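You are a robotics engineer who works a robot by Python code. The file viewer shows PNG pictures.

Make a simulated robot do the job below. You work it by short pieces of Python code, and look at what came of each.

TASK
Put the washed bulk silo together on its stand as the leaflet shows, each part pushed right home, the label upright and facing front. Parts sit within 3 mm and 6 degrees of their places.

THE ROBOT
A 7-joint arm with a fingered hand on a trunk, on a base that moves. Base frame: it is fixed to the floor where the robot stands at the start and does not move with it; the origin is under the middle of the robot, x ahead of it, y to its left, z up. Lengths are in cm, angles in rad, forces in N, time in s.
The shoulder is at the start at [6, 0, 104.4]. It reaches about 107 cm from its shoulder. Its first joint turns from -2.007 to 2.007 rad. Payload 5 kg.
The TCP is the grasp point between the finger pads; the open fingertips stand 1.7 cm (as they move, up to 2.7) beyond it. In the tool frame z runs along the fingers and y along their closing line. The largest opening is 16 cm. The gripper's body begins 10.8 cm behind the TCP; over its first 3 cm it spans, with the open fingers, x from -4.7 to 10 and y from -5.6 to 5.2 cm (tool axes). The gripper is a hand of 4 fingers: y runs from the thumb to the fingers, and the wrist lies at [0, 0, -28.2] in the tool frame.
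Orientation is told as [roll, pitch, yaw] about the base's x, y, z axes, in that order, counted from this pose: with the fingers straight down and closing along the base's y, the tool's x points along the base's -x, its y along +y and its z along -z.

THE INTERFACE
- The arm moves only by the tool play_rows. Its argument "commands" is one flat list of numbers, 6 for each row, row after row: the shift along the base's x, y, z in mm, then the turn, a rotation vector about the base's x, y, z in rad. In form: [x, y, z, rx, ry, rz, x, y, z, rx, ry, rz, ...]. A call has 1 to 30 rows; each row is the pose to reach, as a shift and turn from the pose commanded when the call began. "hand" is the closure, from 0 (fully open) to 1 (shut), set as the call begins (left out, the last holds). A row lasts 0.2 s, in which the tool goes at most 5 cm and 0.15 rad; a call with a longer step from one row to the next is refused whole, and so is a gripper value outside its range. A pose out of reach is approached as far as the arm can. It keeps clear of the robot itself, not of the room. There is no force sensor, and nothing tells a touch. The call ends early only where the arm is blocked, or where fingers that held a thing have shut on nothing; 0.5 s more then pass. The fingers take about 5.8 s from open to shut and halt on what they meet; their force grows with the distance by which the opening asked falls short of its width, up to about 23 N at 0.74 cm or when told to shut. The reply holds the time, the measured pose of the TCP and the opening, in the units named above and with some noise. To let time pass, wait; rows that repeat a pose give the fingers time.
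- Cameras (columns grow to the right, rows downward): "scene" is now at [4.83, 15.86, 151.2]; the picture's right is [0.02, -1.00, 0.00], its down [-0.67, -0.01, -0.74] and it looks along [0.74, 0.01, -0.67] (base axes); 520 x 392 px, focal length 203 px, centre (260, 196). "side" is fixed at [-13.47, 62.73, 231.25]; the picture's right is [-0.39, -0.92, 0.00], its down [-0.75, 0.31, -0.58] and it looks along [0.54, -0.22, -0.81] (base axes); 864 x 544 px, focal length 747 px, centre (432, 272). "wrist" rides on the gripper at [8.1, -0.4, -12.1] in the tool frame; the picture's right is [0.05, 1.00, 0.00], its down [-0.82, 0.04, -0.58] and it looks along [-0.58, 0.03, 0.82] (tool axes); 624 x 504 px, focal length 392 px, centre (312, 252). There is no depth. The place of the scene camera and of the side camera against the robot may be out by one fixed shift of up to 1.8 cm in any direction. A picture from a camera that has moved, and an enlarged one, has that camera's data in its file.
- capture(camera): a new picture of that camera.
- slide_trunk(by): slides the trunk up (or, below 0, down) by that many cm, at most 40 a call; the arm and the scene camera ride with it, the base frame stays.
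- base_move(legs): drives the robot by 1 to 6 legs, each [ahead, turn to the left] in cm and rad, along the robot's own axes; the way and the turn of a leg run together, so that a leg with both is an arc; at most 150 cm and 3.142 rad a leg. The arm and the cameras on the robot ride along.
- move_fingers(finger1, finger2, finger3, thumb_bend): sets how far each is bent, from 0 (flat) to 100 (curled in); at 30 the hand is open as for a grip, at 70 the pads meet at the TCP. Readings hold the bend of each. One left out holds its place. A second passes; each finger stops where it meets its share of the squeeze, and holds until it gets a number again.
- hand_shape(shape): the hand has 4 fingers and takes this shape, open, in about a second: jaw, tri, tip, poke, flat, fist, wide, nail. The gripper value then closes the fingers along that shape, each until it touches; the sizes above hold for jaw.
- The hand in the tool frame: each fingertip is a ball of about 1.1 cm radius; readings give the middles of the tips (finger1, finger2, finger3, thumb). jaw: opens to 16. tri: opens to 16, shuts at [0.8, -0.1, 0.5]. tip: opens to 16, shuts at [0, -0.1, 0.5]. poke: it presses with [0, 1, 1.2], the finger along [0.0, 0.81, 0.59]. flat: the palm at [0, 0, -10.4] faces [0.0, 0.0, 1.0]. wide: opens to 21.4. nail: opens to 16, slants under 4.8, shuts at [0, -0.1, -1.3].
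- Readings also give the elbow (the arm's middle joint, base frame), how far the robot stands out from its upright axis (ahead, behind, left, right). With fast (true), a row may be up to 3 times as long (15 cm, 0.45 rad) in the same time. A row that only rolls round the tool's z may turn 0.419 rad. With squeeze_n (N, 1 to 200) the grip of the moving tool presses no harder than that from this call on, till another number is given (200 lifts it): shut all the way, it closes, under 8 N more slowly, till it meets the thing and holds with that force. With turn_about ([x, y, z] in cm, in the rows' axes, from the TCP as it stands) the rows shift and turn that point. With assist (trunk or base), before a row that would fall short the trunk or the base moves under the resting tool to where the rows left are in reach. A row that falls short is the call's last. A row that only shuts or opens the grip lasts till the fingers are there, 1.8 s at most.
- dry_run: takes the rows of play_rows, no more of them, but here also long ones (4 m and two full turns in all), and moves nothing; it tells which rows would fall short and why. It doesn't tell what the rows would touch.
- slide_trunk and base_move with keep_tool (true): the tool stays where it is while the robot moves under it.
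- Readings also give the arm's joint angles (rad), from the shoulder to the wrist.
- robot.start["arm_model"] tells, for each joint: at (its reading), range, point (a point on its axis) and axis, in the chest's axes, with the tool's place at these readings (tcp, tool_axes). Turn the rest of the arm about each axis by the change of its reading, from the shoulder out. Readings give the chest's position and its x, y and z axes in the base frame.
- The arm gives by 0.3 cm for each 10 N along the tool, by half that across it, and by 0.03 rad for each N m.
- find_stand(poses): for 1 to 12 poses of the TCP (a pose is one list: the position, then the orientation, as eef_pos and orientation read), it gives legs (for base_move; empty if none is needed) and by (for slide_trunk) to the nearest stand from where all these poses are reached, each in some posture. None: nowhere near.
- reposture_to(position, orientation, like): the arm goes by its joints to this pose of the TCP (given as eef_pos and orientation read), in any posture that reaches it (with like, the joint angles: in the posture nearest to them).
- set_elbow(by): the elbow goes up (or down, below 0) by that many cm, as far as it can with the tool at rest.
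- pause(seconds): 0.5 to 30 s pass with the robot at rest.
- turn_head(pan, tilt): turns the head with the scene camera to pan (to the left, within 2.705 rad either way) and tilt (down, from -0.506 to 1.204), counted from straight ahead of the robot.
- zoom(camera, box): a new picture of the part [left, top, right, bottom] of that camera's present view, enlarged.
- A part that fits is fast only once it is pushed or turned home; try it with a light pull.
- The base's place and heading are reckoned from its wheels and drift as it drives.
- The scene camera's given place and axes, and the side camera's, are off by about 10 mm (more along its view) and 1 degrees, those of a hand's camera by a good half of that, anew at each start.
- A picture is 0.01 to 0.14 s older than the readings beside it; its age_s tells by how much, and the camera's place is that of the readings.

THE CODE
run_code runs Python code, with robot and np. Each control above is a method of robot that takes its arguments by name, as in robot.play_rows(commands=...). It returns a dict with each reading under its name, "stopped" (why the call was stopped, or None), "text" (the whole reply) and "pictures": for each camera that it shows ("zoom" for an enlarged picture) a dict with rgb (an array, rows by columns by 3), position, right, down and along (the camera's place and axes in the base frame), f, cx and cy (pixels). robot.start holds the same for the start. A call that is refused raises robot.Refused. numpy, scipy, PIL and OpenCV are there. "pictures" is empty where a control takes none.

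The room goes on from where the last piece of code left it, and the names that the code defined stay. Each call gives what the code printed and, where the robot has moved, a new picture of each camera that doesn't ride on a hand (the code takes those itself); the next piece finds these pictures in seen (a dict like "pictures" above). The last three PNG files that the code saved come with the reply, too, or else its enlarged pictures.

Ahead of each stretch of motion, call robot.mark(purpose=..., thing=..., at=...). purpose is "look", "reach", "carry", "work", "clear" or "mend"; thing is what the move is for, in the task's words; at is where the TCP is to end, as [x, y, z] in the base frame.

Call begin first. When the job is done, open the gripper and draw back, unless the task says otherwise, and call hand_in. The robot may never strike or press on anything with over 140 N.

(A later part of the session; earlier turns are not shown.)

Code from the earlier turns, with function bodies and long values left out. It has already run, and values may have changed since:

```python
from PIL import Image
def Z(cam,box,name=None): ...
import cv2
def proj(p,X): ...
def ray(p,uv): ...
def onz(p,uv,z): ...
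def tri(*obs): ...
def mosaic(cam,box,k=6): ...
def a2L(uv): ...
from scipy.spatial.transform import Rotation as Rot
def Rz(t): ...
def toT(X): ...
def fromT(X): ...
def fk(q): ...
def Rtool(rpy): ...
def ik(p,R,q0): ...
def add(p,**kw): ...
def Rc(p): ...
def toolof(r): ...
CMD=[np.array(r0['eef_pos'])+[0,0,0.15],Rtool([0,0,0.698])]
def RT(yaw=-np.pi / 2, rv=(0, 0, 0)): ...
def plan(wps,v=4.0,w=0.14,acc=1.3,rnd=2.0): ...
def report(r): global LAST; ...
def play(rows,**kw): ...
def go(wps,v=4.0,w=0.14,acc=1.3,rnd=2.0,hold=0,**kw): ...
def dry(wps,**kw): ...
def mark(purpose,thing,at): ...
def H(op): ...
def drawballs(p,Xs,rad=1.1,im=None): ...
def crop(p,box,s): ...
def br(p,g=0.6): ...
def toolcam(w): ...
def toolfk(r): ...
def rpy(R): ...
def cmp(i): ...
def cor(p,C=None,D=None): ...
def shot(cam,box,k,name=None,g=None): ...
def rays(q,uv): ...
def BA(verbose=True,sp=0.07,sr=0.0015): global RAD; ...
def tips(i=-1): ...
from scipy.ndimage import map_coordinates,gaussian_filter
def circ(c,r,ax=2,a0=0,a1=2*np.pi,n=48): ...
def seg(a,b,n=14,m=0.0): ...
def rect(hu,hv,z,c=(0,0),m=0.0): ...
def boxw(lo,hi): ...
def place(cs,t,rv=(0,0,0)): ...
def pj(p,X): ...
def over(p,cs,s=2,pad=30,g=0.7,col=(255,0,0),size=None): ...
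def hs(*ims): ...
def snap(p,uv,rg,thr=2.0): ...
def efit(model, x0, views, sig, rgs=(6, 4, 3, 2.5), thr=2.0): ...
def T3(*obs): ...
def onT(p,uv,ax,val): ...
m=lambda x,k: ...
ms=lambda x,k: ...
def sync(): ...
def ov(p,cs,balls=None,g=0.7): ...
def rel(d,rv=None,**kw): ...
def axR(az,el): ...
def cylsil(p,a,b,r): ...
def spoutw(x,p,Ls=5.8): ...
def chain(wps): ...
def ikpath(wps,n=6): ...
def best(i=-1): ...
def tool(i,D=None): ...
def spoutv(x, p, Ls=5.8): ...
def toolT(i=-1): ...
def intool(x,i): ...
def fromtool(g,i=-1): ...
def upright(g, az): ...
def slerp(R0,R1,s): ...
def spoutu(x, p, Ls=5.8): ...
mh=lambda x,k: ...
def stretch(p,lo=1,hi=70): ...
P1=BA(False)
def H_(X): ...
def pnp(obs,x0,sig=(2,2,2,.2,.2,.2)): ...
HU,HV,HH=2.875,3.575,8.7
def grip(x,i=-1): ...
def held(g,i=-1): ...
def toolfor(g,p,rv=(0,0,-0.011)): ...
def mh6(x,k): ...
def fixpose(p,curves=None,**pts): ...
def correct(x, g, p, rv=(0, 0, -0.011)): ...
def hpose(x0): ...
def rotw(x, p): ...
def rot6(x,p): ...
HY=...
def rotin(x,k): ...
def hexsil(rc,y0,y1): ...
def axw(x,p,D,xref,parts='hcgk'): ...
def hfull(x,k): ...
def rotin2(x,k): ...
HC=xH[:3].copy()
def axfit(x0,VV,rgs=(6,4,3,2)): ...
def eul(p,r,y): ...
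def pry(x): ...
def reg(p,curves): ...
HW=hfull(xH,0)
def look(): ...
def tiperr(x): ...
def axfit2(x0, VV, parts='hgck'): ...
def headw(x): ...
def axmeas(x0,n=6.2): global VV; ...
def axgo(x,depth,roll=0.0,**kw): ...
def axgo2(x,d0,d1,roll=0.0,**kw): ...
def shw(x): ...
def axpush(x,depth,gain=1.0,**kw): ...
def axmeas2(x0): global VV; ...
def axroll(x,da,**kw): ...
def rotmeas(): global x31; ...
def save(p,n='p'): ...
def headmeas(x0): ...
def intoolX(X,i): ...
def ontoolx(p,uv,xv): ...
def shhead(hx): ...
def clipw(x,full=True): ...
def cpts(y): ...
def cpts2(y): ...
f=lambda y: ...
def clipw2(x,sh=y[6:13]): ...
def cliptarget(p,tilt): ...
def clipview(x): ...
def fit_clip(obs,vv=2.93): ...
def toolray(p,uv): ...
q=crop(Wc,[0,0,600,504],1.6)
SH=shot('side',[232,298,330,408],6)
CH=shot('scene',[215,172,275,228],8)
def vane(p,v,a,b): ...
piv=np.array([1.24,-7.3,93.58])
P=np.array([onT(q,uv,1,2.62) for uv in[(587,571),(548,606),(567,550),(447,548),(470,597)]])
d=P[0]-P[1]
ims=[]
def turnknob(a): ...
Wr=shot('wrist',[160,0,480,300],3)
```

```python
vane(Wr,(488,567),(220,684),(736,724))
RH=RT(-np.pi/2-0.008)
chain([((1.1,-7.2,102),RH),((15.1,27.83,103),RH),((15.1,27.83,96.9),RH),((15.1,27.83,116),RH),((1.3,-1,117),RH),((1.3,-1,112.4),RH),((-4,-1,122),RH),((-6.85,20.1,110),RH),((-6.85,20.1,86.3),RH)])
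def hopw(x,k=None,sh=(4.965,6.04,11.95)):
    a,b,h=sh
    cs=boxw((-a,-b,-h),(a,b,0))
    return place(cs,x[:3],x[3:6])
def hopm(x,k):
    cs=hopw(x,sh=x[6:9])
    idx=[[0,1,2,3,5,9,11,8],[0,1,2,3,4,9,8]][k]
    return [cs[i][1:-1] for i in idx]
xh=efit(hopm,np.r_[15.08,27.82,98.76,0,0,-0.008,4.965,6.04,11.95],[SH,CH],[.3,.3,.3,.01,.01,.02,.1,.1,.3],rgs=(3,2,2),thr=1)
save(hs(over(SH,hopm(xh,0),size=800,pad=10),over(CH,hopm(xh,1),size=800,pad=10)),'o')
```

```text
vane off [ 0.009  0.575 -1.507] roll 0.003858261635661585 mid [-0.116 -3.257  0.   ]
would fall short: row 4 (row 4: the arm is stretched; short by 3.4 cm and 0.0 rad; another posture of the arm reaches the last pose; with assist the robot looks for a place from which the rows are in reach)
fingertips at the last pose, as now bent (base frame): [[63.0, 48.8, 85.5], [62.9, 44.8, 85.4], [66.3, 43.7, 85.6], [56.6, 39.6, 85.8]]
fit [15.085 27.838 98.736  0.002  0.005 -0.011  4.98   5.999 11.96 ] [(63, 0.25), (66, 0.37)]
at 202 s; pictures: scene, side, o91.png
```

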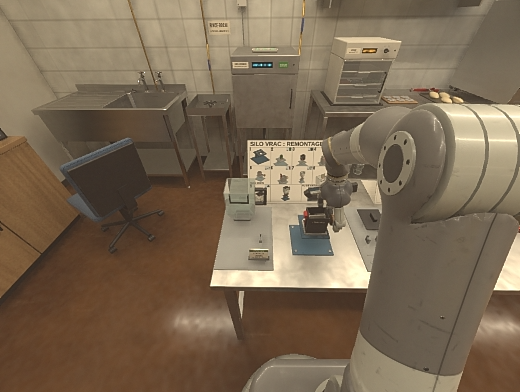

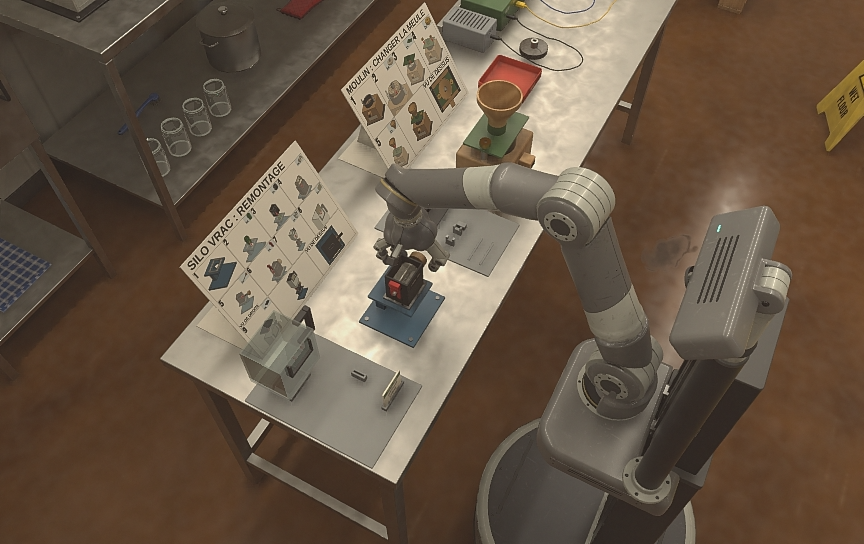

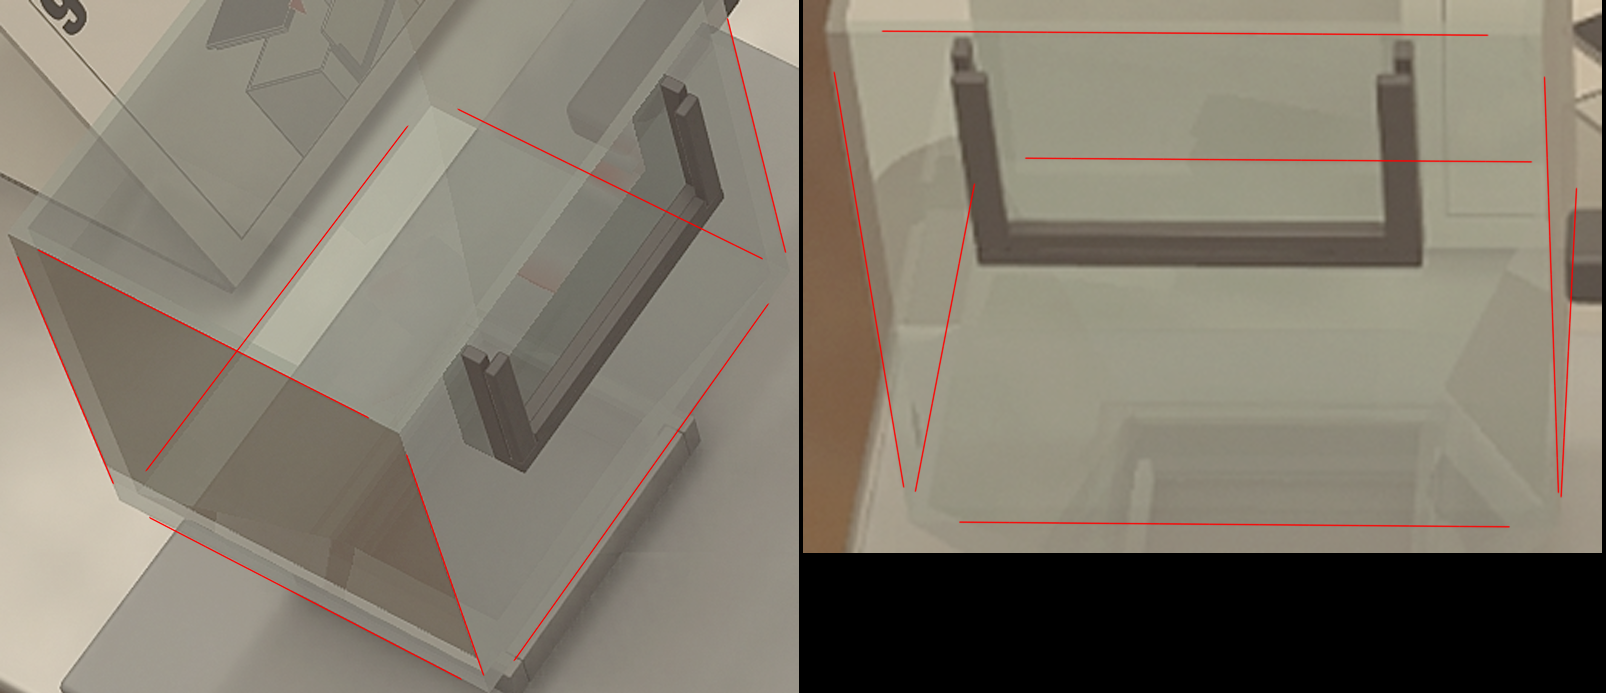

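```python
def hopm(x,k):
    cs=hopw(x,sh=x[6:9] if len(x)>6 else HSH)
    idx=[[0,1,4,5,6,7,8,9,11],[0,4,5,6,7,8,9]][k]
    return [cs[i][1:-1] for i in idx]
xh=efit(hopm,xh,[SH,CH],[.3,.3,.3,.01,.01,.02,.1,.1,.3],rgs=(3,2,2),thr=1);HSH=xh[6:9].copy()
report(robot.slide_trunk(by=12));CMD[0]=CMD[0]+np.array([0,0,12.])
mark('reach','hopper',(xh[0]+.05,xh[1],96.9))
report(robot.hand_shape(shape='jaw'))
RH=RT(-np.pi/2-0.010)
go([((12,20,106),RH),((xh[0]+.05,xh[1],104),RH),((xh[0]+.05,xh[1],101.5),RH)],v=3.6,acc=1.0,rnd=1.5,hand=H(13),squeeze_n=200)
print([toT(t) for t in tips()],toolT()[0])
W=shot('wrist',[0,0,624,504],2);save(ov(W,hopw(xh,sh=HSH),balls=[0,1,2,3]),'w')
S=shot('side',[370,230,450,320],6);C=shot('scene',[275,205,355,270],8);reg(C,HW)
save(hs(over(S,HW,size=700),over(C,HW,size=700)),'o')
```

```text
fit [15.074 27.849 98.798 -0.     0.002 -0.011  4.997  6.002 11.983] [(98, 0.18), (77, 0.29)]
stop None | T [  1.027  -7.157 105.98 ] cmd [ 1.128 -7.22  94.154] rot err [ 0.003 -0.001  0.003] open 10.36 clock 204.2
  tips [[2.98, 6.7, 0.72], [-0.02, 5.04, 0.69], [-2.98, 5.98, 0.64], [-0.01, -4.83, 0.4]] bend [42.0, 50.0, 45.0, 52.0] q [0.108, 0.333, -0.005, 1.805, -0.518, 1.194, -0.335] chest z 116.22
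stop None | T [  1.05   -7.176 106.01 ] cmd [  1.128  -7.22  106.154] rot err [ 0.003 -0.001  0.003] open 15.84 clock 205.1
  tips [[3.06, 8.9, 0.61], [-0.01, 8.54, 0.7], [-3.01, 8.98, 0.6], [0.05, -9.06, 0.53]] bend [31.0, 32.0, 31.0, 30.0] q [0.108, 0.332, -0.005, 1.805, -0.518, 1.196, -0.335] chest z 116.22
stop None | T [ 15.087  27.914 101.44 ] cmd [ 15.124  27.849 101.5  ] rot err [0.004 0.001 0.001] open 13.02 clock 208.6
  tips [[3.01, 7.58, 0.59], [-0.04, 7.59, 0.62], [-3.01, 7.64, 0.52], [0.01, -7.88, 0.46]] bend [37.0, 37.0, 37.0, 38.0] q [-0.3, 0.827, 0.115, 1.105, -0.501, 1.44, 0.007] chest z 116.22
[array([ 22.604,  30.815, 100.784]), array([ 22.586,  27.765, 100.746]), array([ 22.609,  24.794, 100.839]), array([  7.117,  27.954, 100.922])] [ 14.997  27.872 101.374]
reg [0. 0.]
at 209 s; pictures: scene, side, w92.png, o93.png
```

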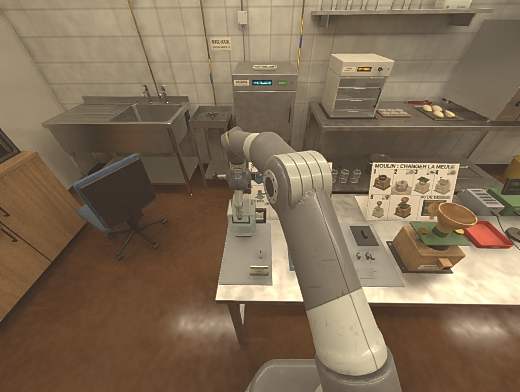

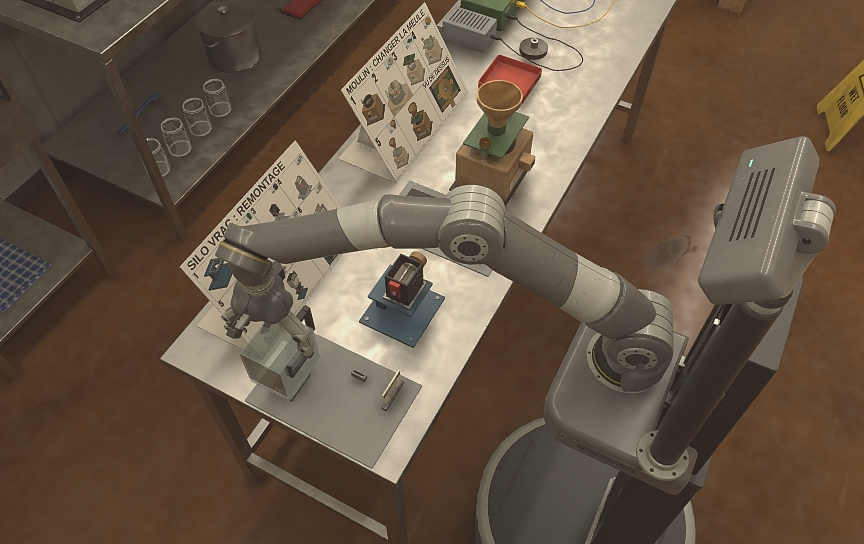

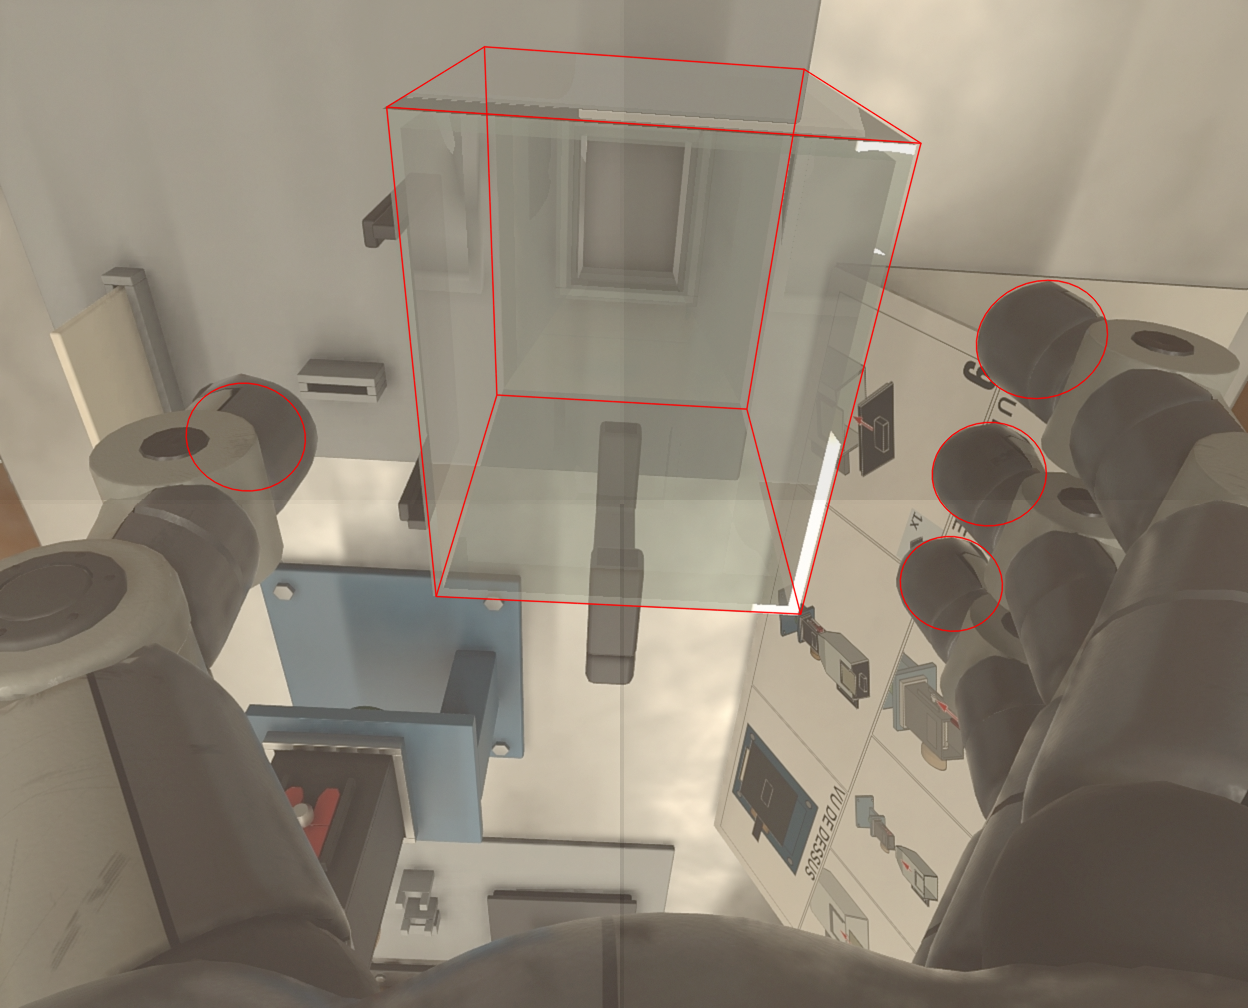

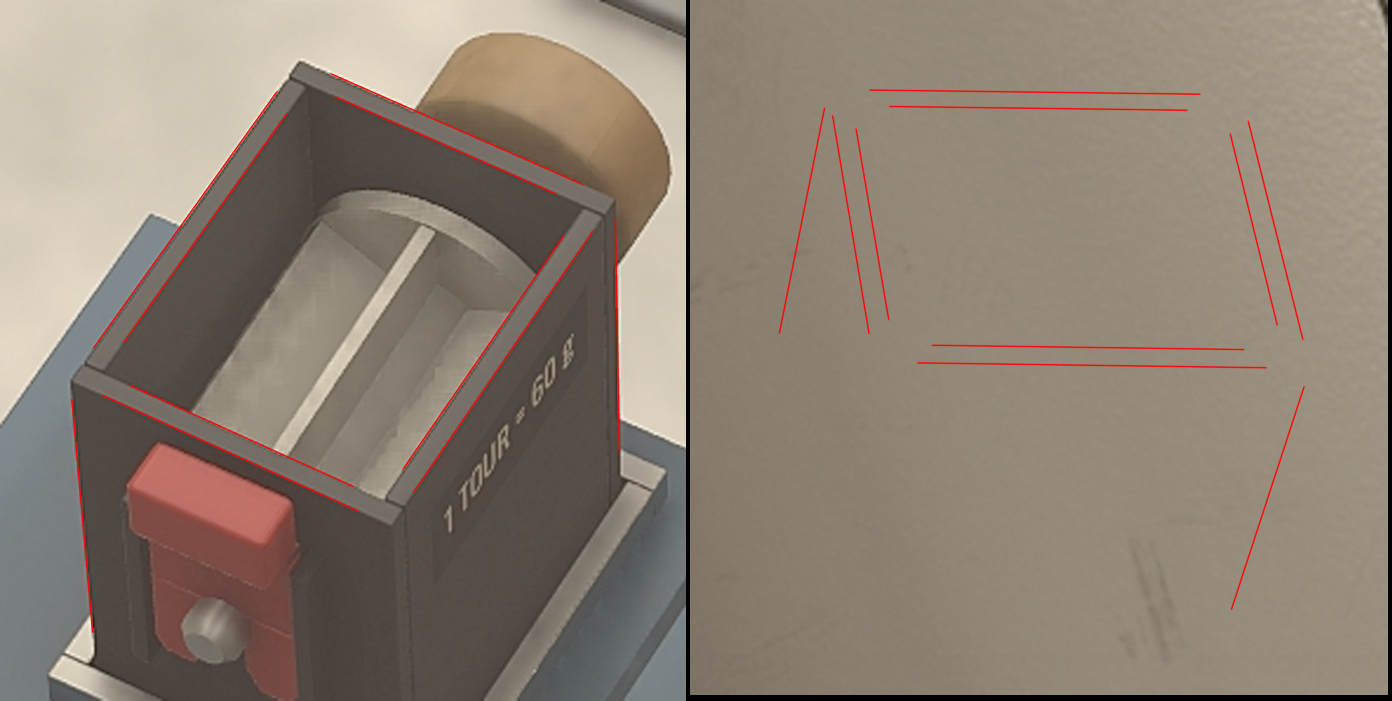

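```python
WN1=shot('wrist',[260,40,364,165],6)
d=np.array([xh[0]+.04,xh[1],96.9])-toolT()[0];print(d)
rel(d,v=1.8,acc=0.7,hand=H(11.6))
print([toT(t) for t in tips()],toolT()[0])
W=shot('wrist',[0,0,624,504],2);save(ov(W,hopw(xh,sh=HSH),balls=[0,1,2,3]),'w')
WN2=shot('wrist',[255,45,375,190],6)
def ce(p,lo=2,hi=98):
    im=(p['rgb'] if isinstance(p,dict) else p).astype(np.float32);a,b=np.percentile(im,[lo,hi]);return np.clip((im-a)/(b-a)*255,0,255).astype(np.uint8)
save(hs(ce(WN1),ce(WN2)),'n')
```

```text
[ 0.117 -0.023 -4.474]
stop None | T [15.037 27.917 96.79 ] cmd [15.241 27.826 97.026] rot err [0.002 0.003 0.001] open 11.51 clock 210.1
  tips [[3.02, 6.8, 0.59], [0.04, 6.76, 0.54], [-3.0, 6.74, 0.58], [0.01, -7.09, 0.47]] bend [41.0, 41.0, 41.0, 41.0] q [-0.298, 0.873, 0.119, 1.141, -0.473, 1.339, 0.049] chest z 116.22
[array([21.818, 30.897, 96.211]), array([21.753, 27.918, 96.254]), array([21.706, 24.878, 96.208]), array([ 7.903, 28.007, 96.37 ])] [14.994 27.935 96.816]
at 210 s; pictures: scene, side, w94.png, n95.png
```

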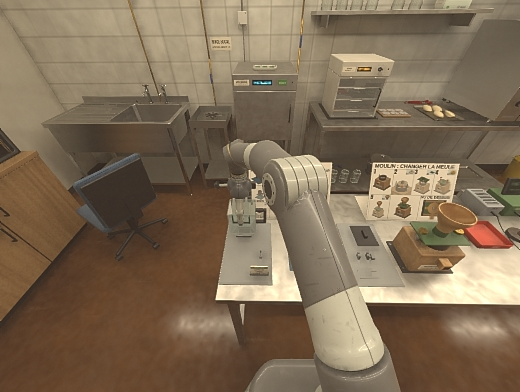

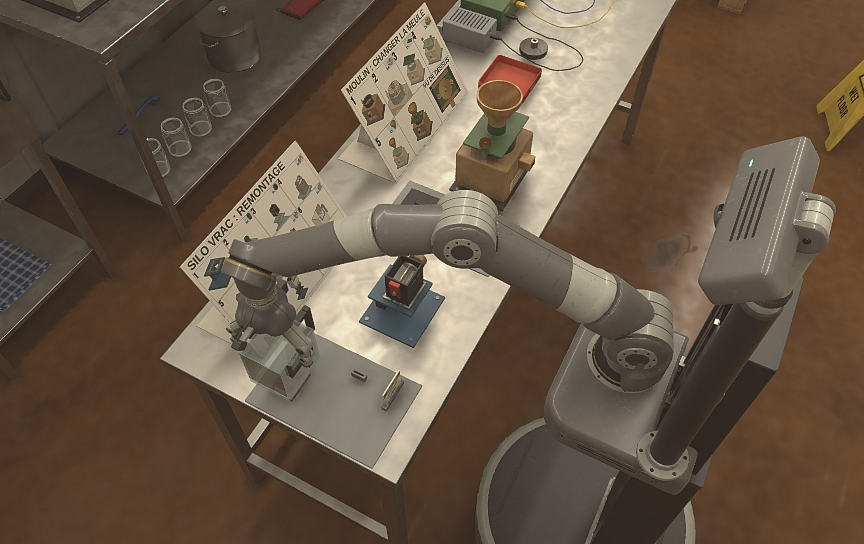

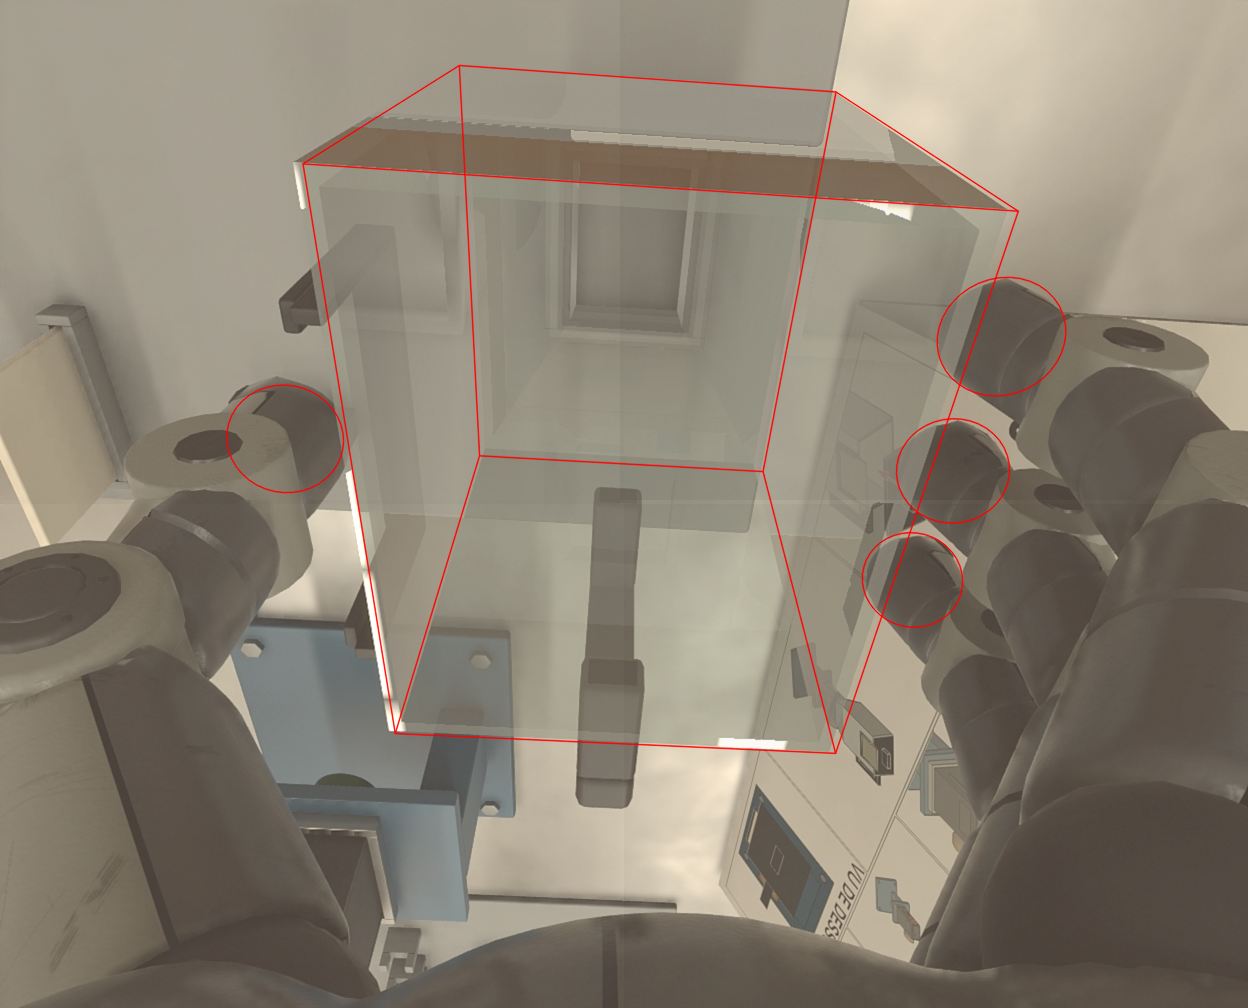

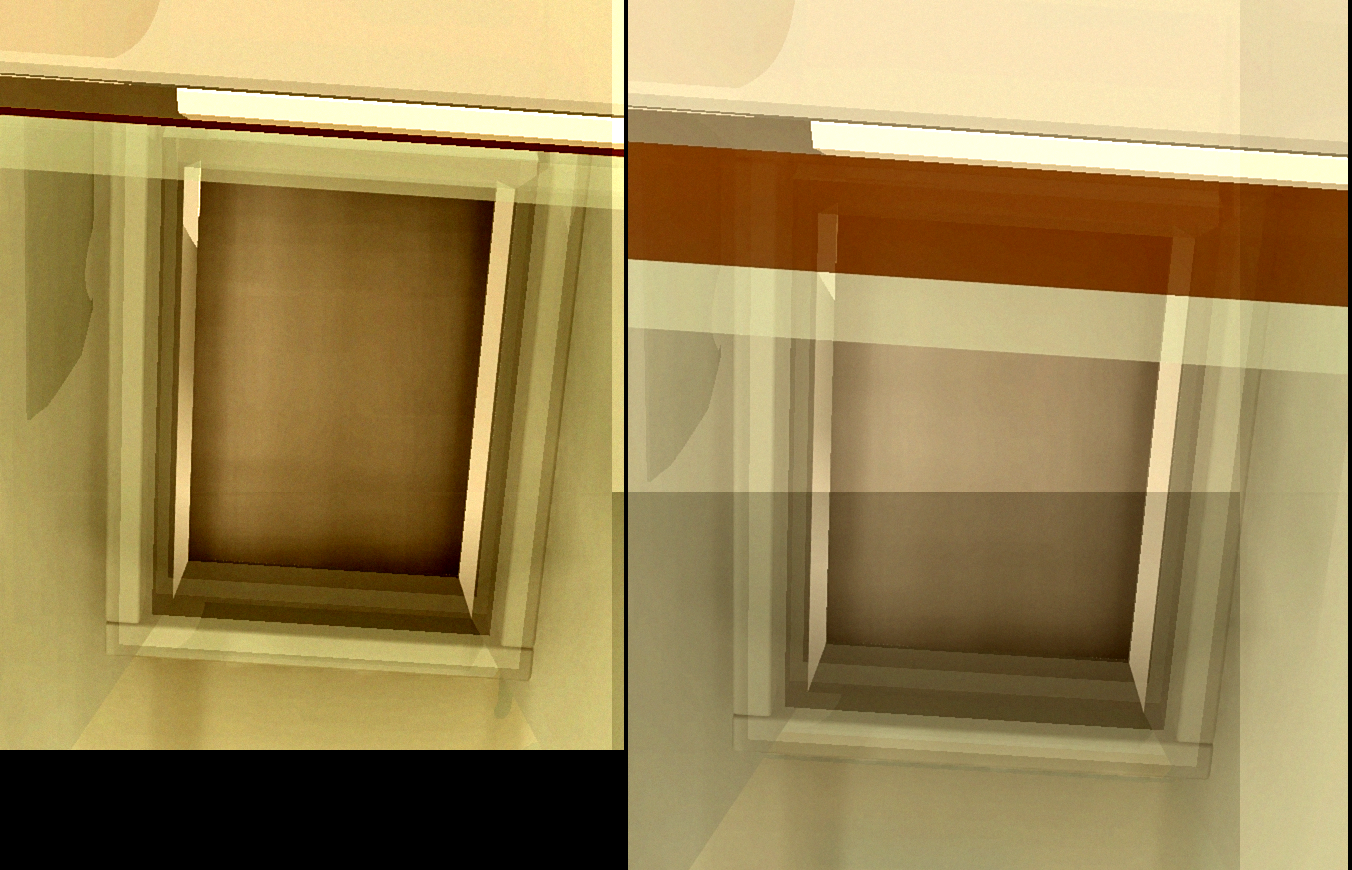

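```python
loc=lambda X:(X-xh[:3])@Rz(xh[5])
for uv in[(189,561),(458,577),(200,182),(496,201)]: print('bottom',loc(onT(WN1,uv,2,80.45)))
for uv in[(173,597),(472,616),(184,167),(514,188)]: print('top',loc(onT(WN1,uv,2,81.8)))
for uv in[(153,614),(489,635),(120,645),(519,668)]: print('sh',loc(onT(WN1,uv,2,81.8)))
for uv in[(199,644),(501,662)]: print('bottom2',loc(onT(WN2,uv,2,80.45)))
play(np.zeros(6),hand=1.0,squeeze_n=14)
if LAST['opening']>10.2: play(np.zeros((3,6)))
print([toT(t) for t in tips()],toolT()[0])
W=shot('wrist',[100,0,560,420],2);save(ov(W,hopw(xh,sh=HSH),balls=[0,1,2,3]),'w')
```

```text
bottom [ -1.985  -2.793 -18.348]
bottom [  1.988  -2.782 -18.348]
bottom [ -1.996   2.356 -18.348]
bottom [  2.006   2.367 -18.348]
top [ -2.145  -2.88  -16.998]
top [  2.138  -2.888 -16.998]
top [ -2.156   2.764 -16.998]
top [  2.118   2.778 -16.998]
sh [ -2.424  -3.145 -16.998]
sh [  2.41   -3.15  -16.998]
sh [ -2.89   -3.632 -16.998]
sh [  2.895  -3.611 -16.998]
bottom2 [ -2.066  -2.751 -18.348]
bottom2 [  1.915  -2.741 -18.348]
stop None | T [15.059 27.912 96.8  ] cmd [15.241 27.826 97.026] rot err [0.004 0.001 0.001] open 9.32 clock 211.8
  tips [[2.99, 5.77, 0.61], [-0.05, 5.71, 0.67], [-2.95, 5.77, 0.53], [0.02, -6.19, 0.38]] bend [47.0, 47.0, 47.0, 46.0] q [-0.297, 0.873, 0.119, 1.143, -0.471, 1.335, 0.049] chest z 116.22
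[array([20.815, 30.855, 96.178]), array([20.729, 27.816, 96.109]), array([20.764, 24.915, 96.239]), array([ 8.831, 27.987, 96.42 ])] [15.021 27.913 96.789]
at 212 s; pictures: scene, side, w96.png
```

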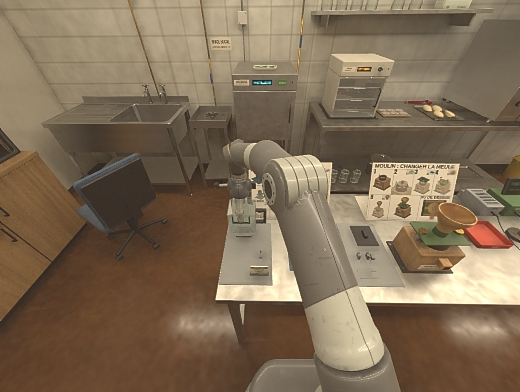

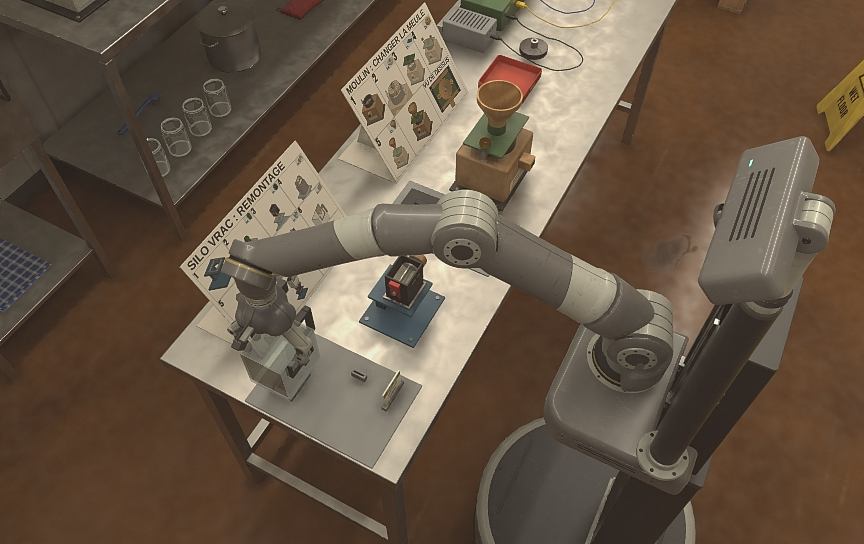

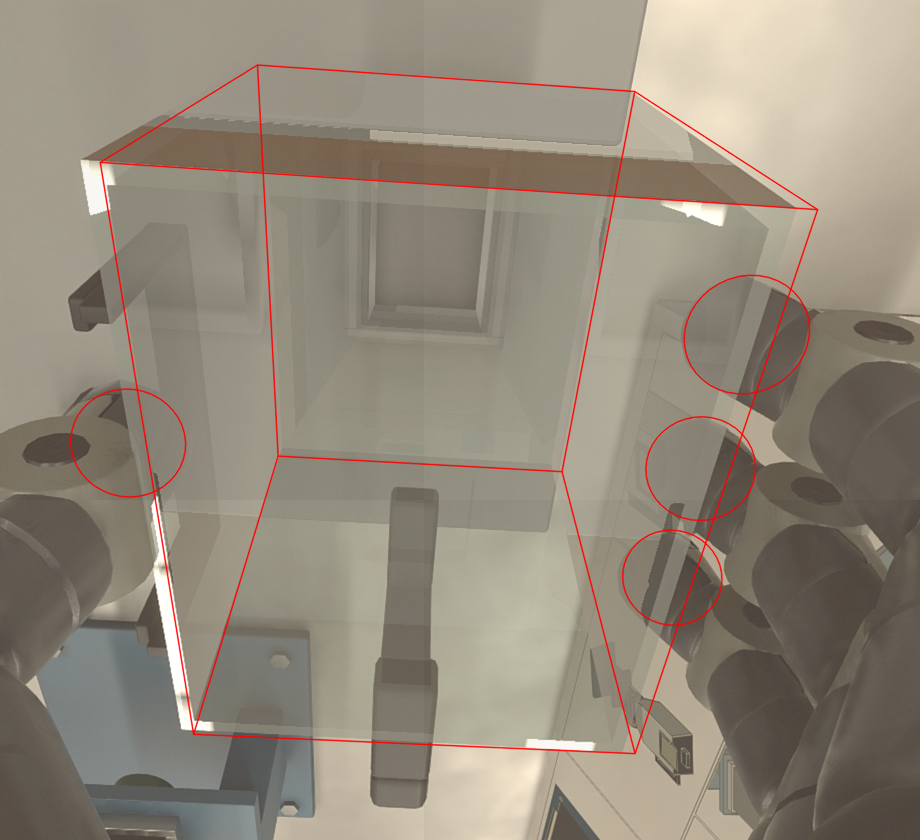

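```python
mark('carry','hopper',(1.3,-1.0,112.4))
rel((0,0,3.0),v=1.2,acc=0.4)
print([toT(t) for t in tips()],toolT()[0])
W=shot('wrist',[100,0,560,420],2)
x=np.r_[xh[:3]+toolT()[0]-toolT(-2)[0],xh[3:6]];save(ov(W,hopw(x,sh=HSH)),'w')
dry([(15,27.5,106),(7,15,116.5),(1.4,-0.9,116.5)],v=3.0,acc=0.6,rnd=2.5)
```

```text
stop None | T [15.225 27.955 99.9  ] cmd [ 15.241  27.826 100.026] rot err [0.004 0.001 0.001] open 9.28 clock 213.5
  tips [[2.97, 5.6, 0.61], [-0.06, 5.6, 0.58], [-2.96, 5.57, 0.61], [0.02, -6.19, 0.38]] bend [47.0, 47.0, 47.0, 47.0] q [-0.302, 0.845, 0.113, 1.112, -0.489, 1.407, 0.019] chest z 116.22
[array([20.807, 30.878, 99.271]), array([20.781, 27.848, 99.291]), array([20.726, 24.948, 99.252]), array([ 8.992, 28.029, 99.509])] [15.183 27.954 99.88 ]
19 every row is in reach
fingertips at the last pose, as now bent (base frame): [[81.9, 37.3, 115.8], [83.8, 34.9, 115.8], [85.7, 32.6, 115.8], [74.7, 27.5, 116.0]]
at 213 s; pictures: scene, side, w97.png
```

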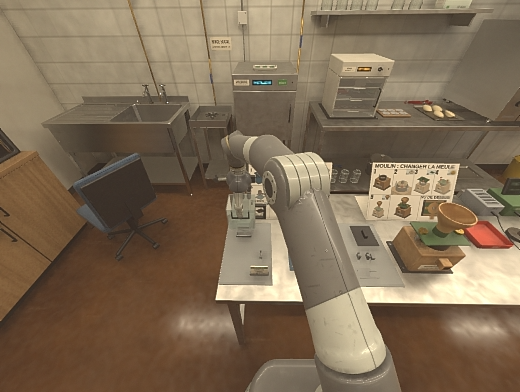

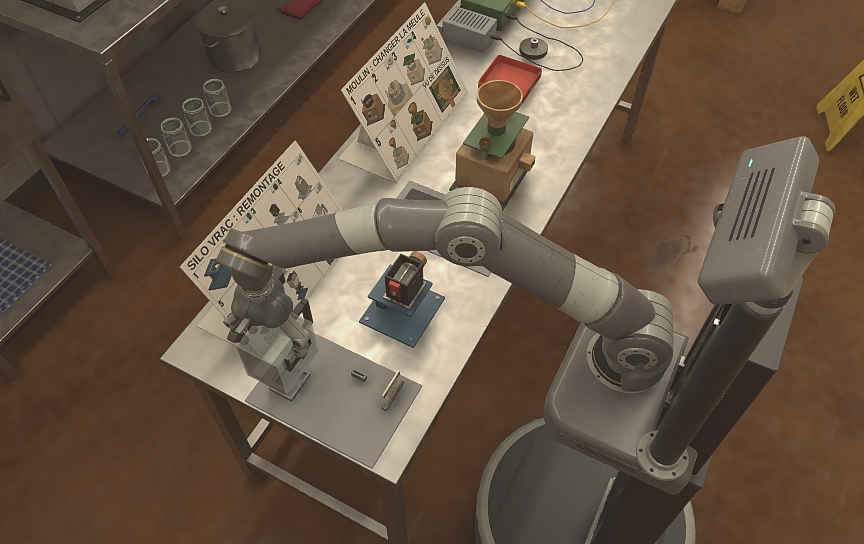

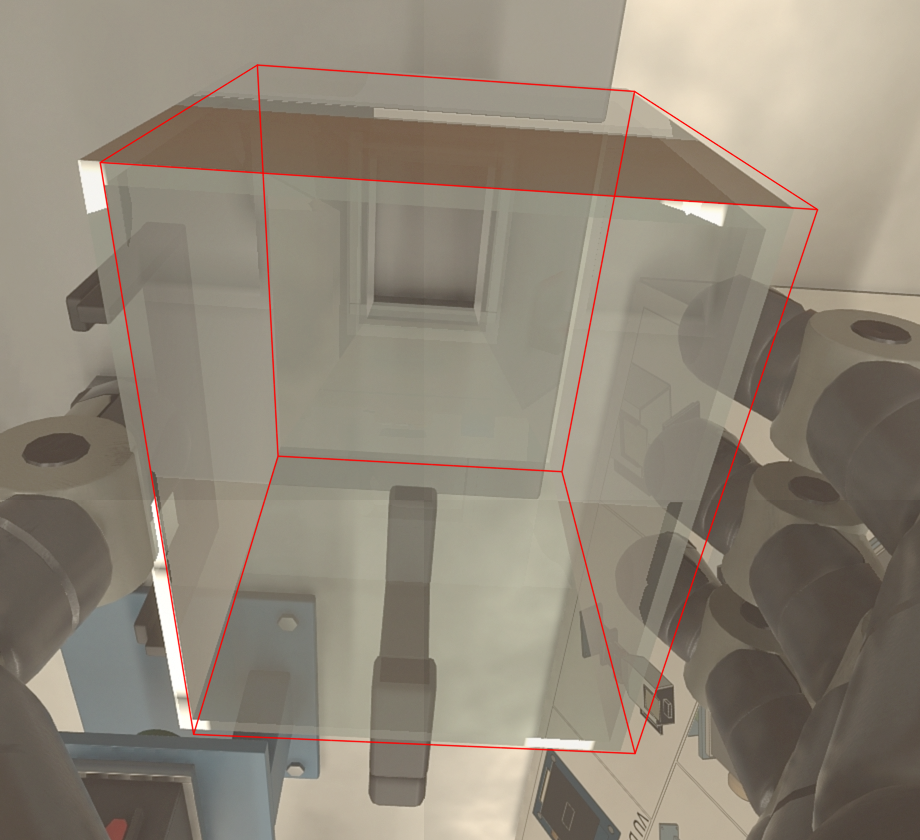

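```python
HH=18.348
def neckw(x): return place(rect(1.995,2.785,-HH)+rect(2.14,2.88,-17.0)+rect(2.42,3.15,-17.0)+rect(2.89,3.62,-17.0),x[:3],x[3:6])
a,b,h=HSH
x=pnp([(W,(-a,b,0),(79,159)),(W,(a,b,0),(803,208)),(W,(a,-b,0),(625,751)),(W,(-a,-b,0),(181,728)),(W,(-a,b,-h),(254,65)),(W,(a,b,-h),(633,92)),(W,(-1.995,-2.785,-HH),(374,303)),(W,(1.995,-2.785,-HH),(475,309))],x)
def hopmw(x,k):
    cs=hopw(x,sh=HSH);return [cs[i][1:-1] for i in(1,4,5,6,7,9,11)]+[neckw(x)[i][1:-1] for i in(0,2)]
x=efit(hopmw,x,[W],[.3,.3,.3,.02,.02,.02],rgs=(3,2,2),thr=1);gh=grip(x);print(gh)
wp=correct(x,gh,HC+(0,0,HH+1.2),(0,0,HY));print(wp[0])
go([(15,27.5,106),((7,15,116.8),wp[1]),(wp[0]+(0.2,1,1.8),wp[1]),wp],v=3.0,acc=0.5,rnd=1.5)
def hopview():
    W=shot('wrist',[100,0,560,420],2);S=shot('side',[335,195,450,320],6);C=shot('scene',[280,185,350,262],8);return W,S,C
W,S,C=hopview();x=held(gh);print(x)
save(ov(W,hopw(x,sh=HSH)+HW),'w');save(hs(br(crop(S,[0,0,690,750],1.3),.7),br(crop(C,[0,0,560,616],1.6),.7)),'s')
WN=shot('wrist',[255,25,385,190],6);save(br(WN,.7),'n')
```

```text
pnp [ 14.972  27.91  101.885   0.002  -0.011  -0.012] rms 1.57
fit [ 14.902  27.888 101.824   0.004  -0.009  -0.011] [(97, 0.18)]
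(array([-0.062, -0.283, -1.944]), array([[-0.002,  1.   , -0.001],
       [ 1.   ,  0.002, -0.011],
       [-0.011, -0.001, -1.   ]]))
[  1.614  -1.088 115.104]
stop None | T [  1.63   -1.045 115.22 ] cmd [  1.614  -1.088 115.104] rot err [0.    0.004 0.002] open 9.28 clock 218.0
  tips [[2.97, 5.6, 0.61], [-0.06, 5.6, 0.58], [-2.96, 5.57, 0.61], [0.02, -6.19, 0.38]] bend [47.0, 47.0, 47.0, 47.0] q [0.075, 0.25, -0.005, 1.667, -0.426, 1.468, -0.487] chest z 116.22
[  1.252  -1.043 117.027  -0.002   0.002  -0.017]
at 218 s; pictures: scene, side, w98.png, s99.png, n100.png
```

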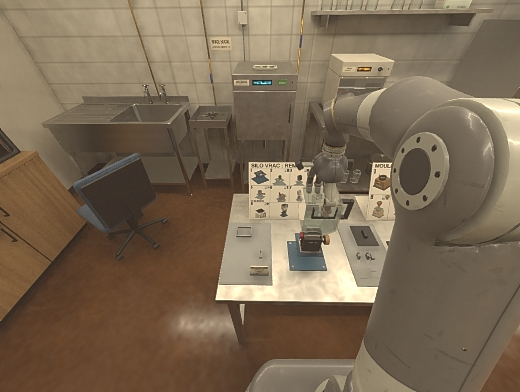

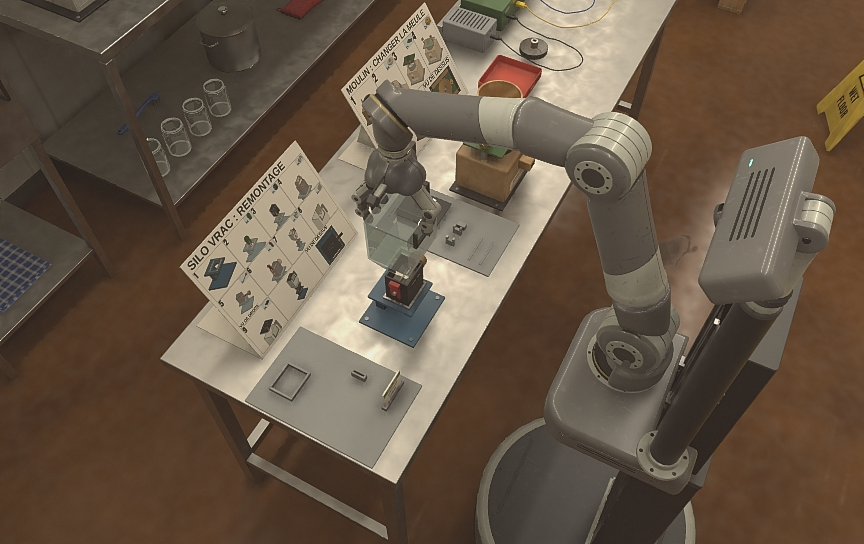

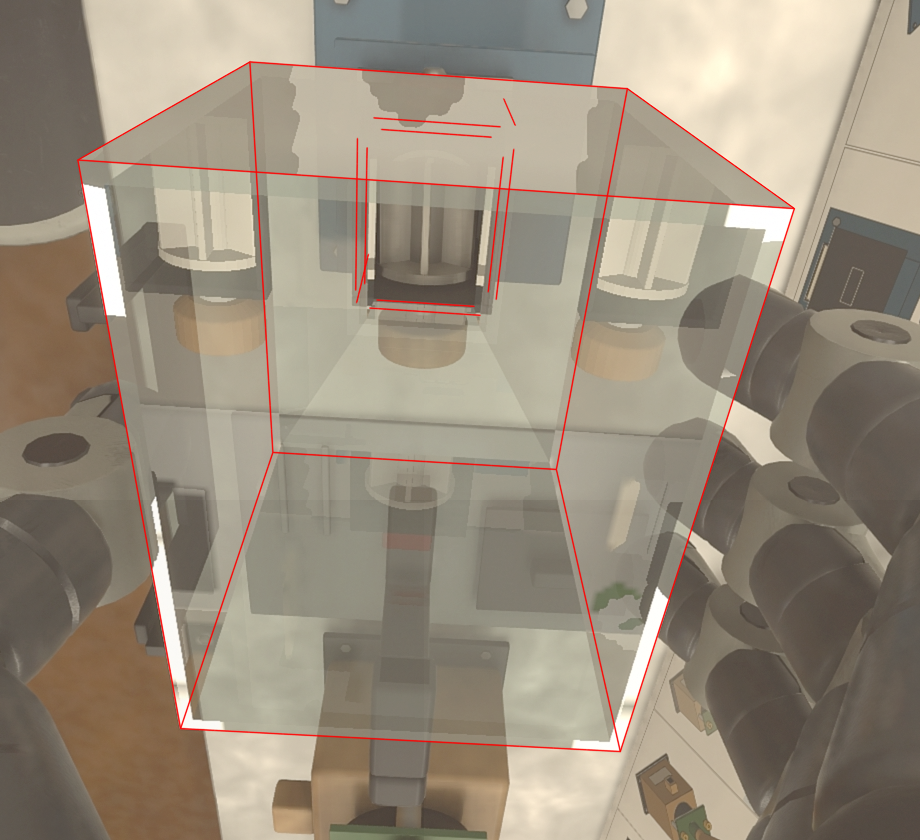

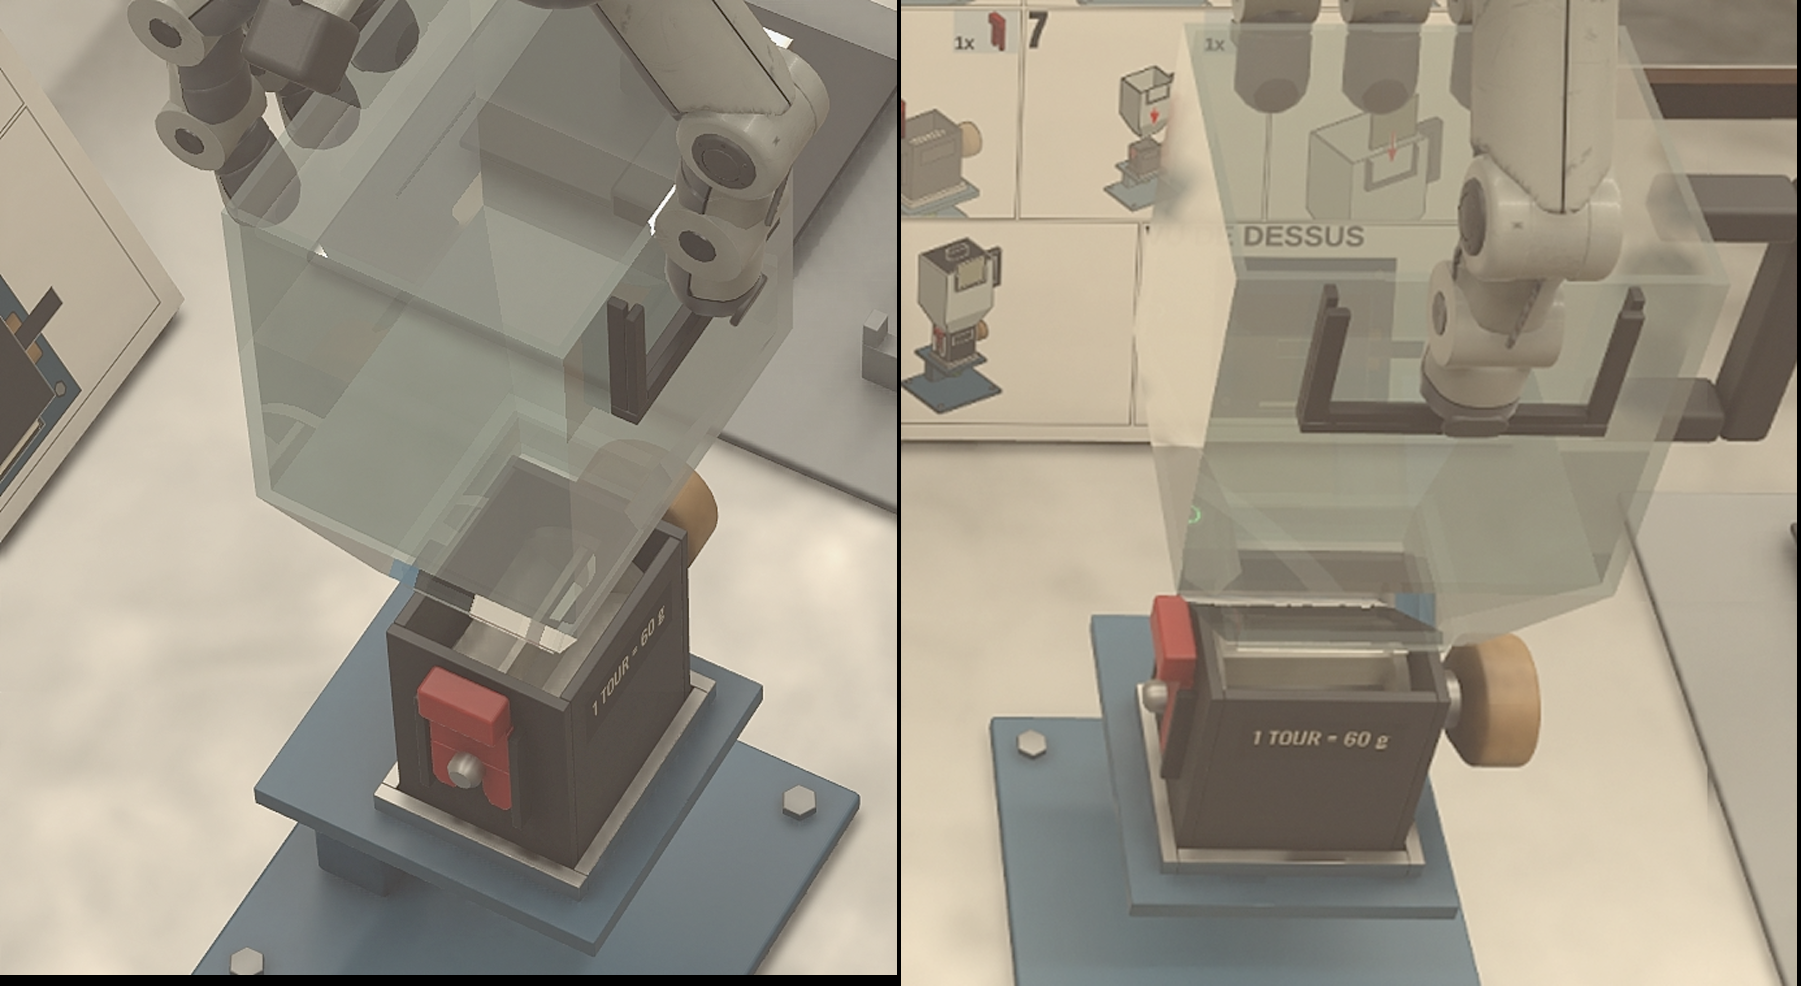

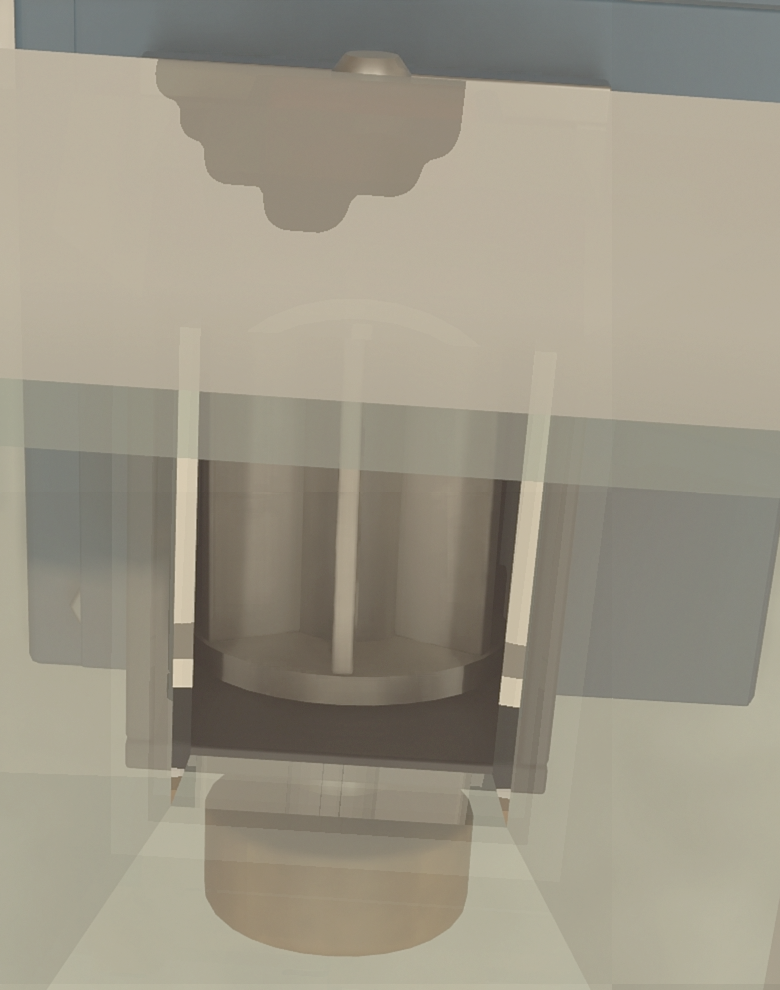

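```python
hl=lambda X:((X-HC)@Rz(HY)).round(3)
print('housing',hl(onT(WN,(125,767),2,97.357)),hl(onT(WN,(546,793),2,97.357)))
print('neck',hl(onT(WN,(190,754),2,x[2]-HH)),hl(onT(WN,(493,773),2,x[2]-HH)))
HW2=[HW[0],HW[9],HW[4],seg(HC+Rz(HY)@(-HU,HV,-.5),HC+Rz(HY)@(-HU,HV,-7))]
PL=[seg(toT(P1['plFL']),toT(P1['plFR']),m=.1),seg(toT(P1['plFL']),toT(P1['plBL']),m=.1)]
reg(C,HW2[:3]+PL)
def hopm2(x,k):
    cs=hopw(x,sh=HSH);return [cs[i][1:-1] for i in [(0,1,5,9,11),(0,4,5,7,8,9)][k]]
xs=efit(hopm2,x,[S,C],[.3,.3,.3,.005,.005,.01],rgs=(4,3,2),thr=1)
print('neck by fixed cams',hl(place([np.array([[0,0,-HH]])],xs[:3],xs[3:])[0][0]),'by grip',hl(place([np.array([[0,0,-HH]])],x[:3],x[3:])[0][0]))
save(hs(over(S,hopm2(xs,0)+neckw(xs)[12:],size=850,pad=10),over(C,hopm2(xs,1)+HW2+PL+neckw(xs)[12:],size=850,pad=10)),'o')
```

```text
housing [-3.017 -3.546  0.   ] [ 2.798 -3.523  0.   ]
neck [-2.046 -2.794  1.323] [ 1.945 -2.782  1.323]
reg [-0.152  0.477]
fit [  1.471  -1.082 117.013  -0.003   0.006  -0.018] [(58, 0.08), (67, 0.15)]
neck by fixed cams [ 0.071 -0.114  1.309] by grip [-0.077 -0.066  1.323]
at 218 s; pictures: o101.png
```

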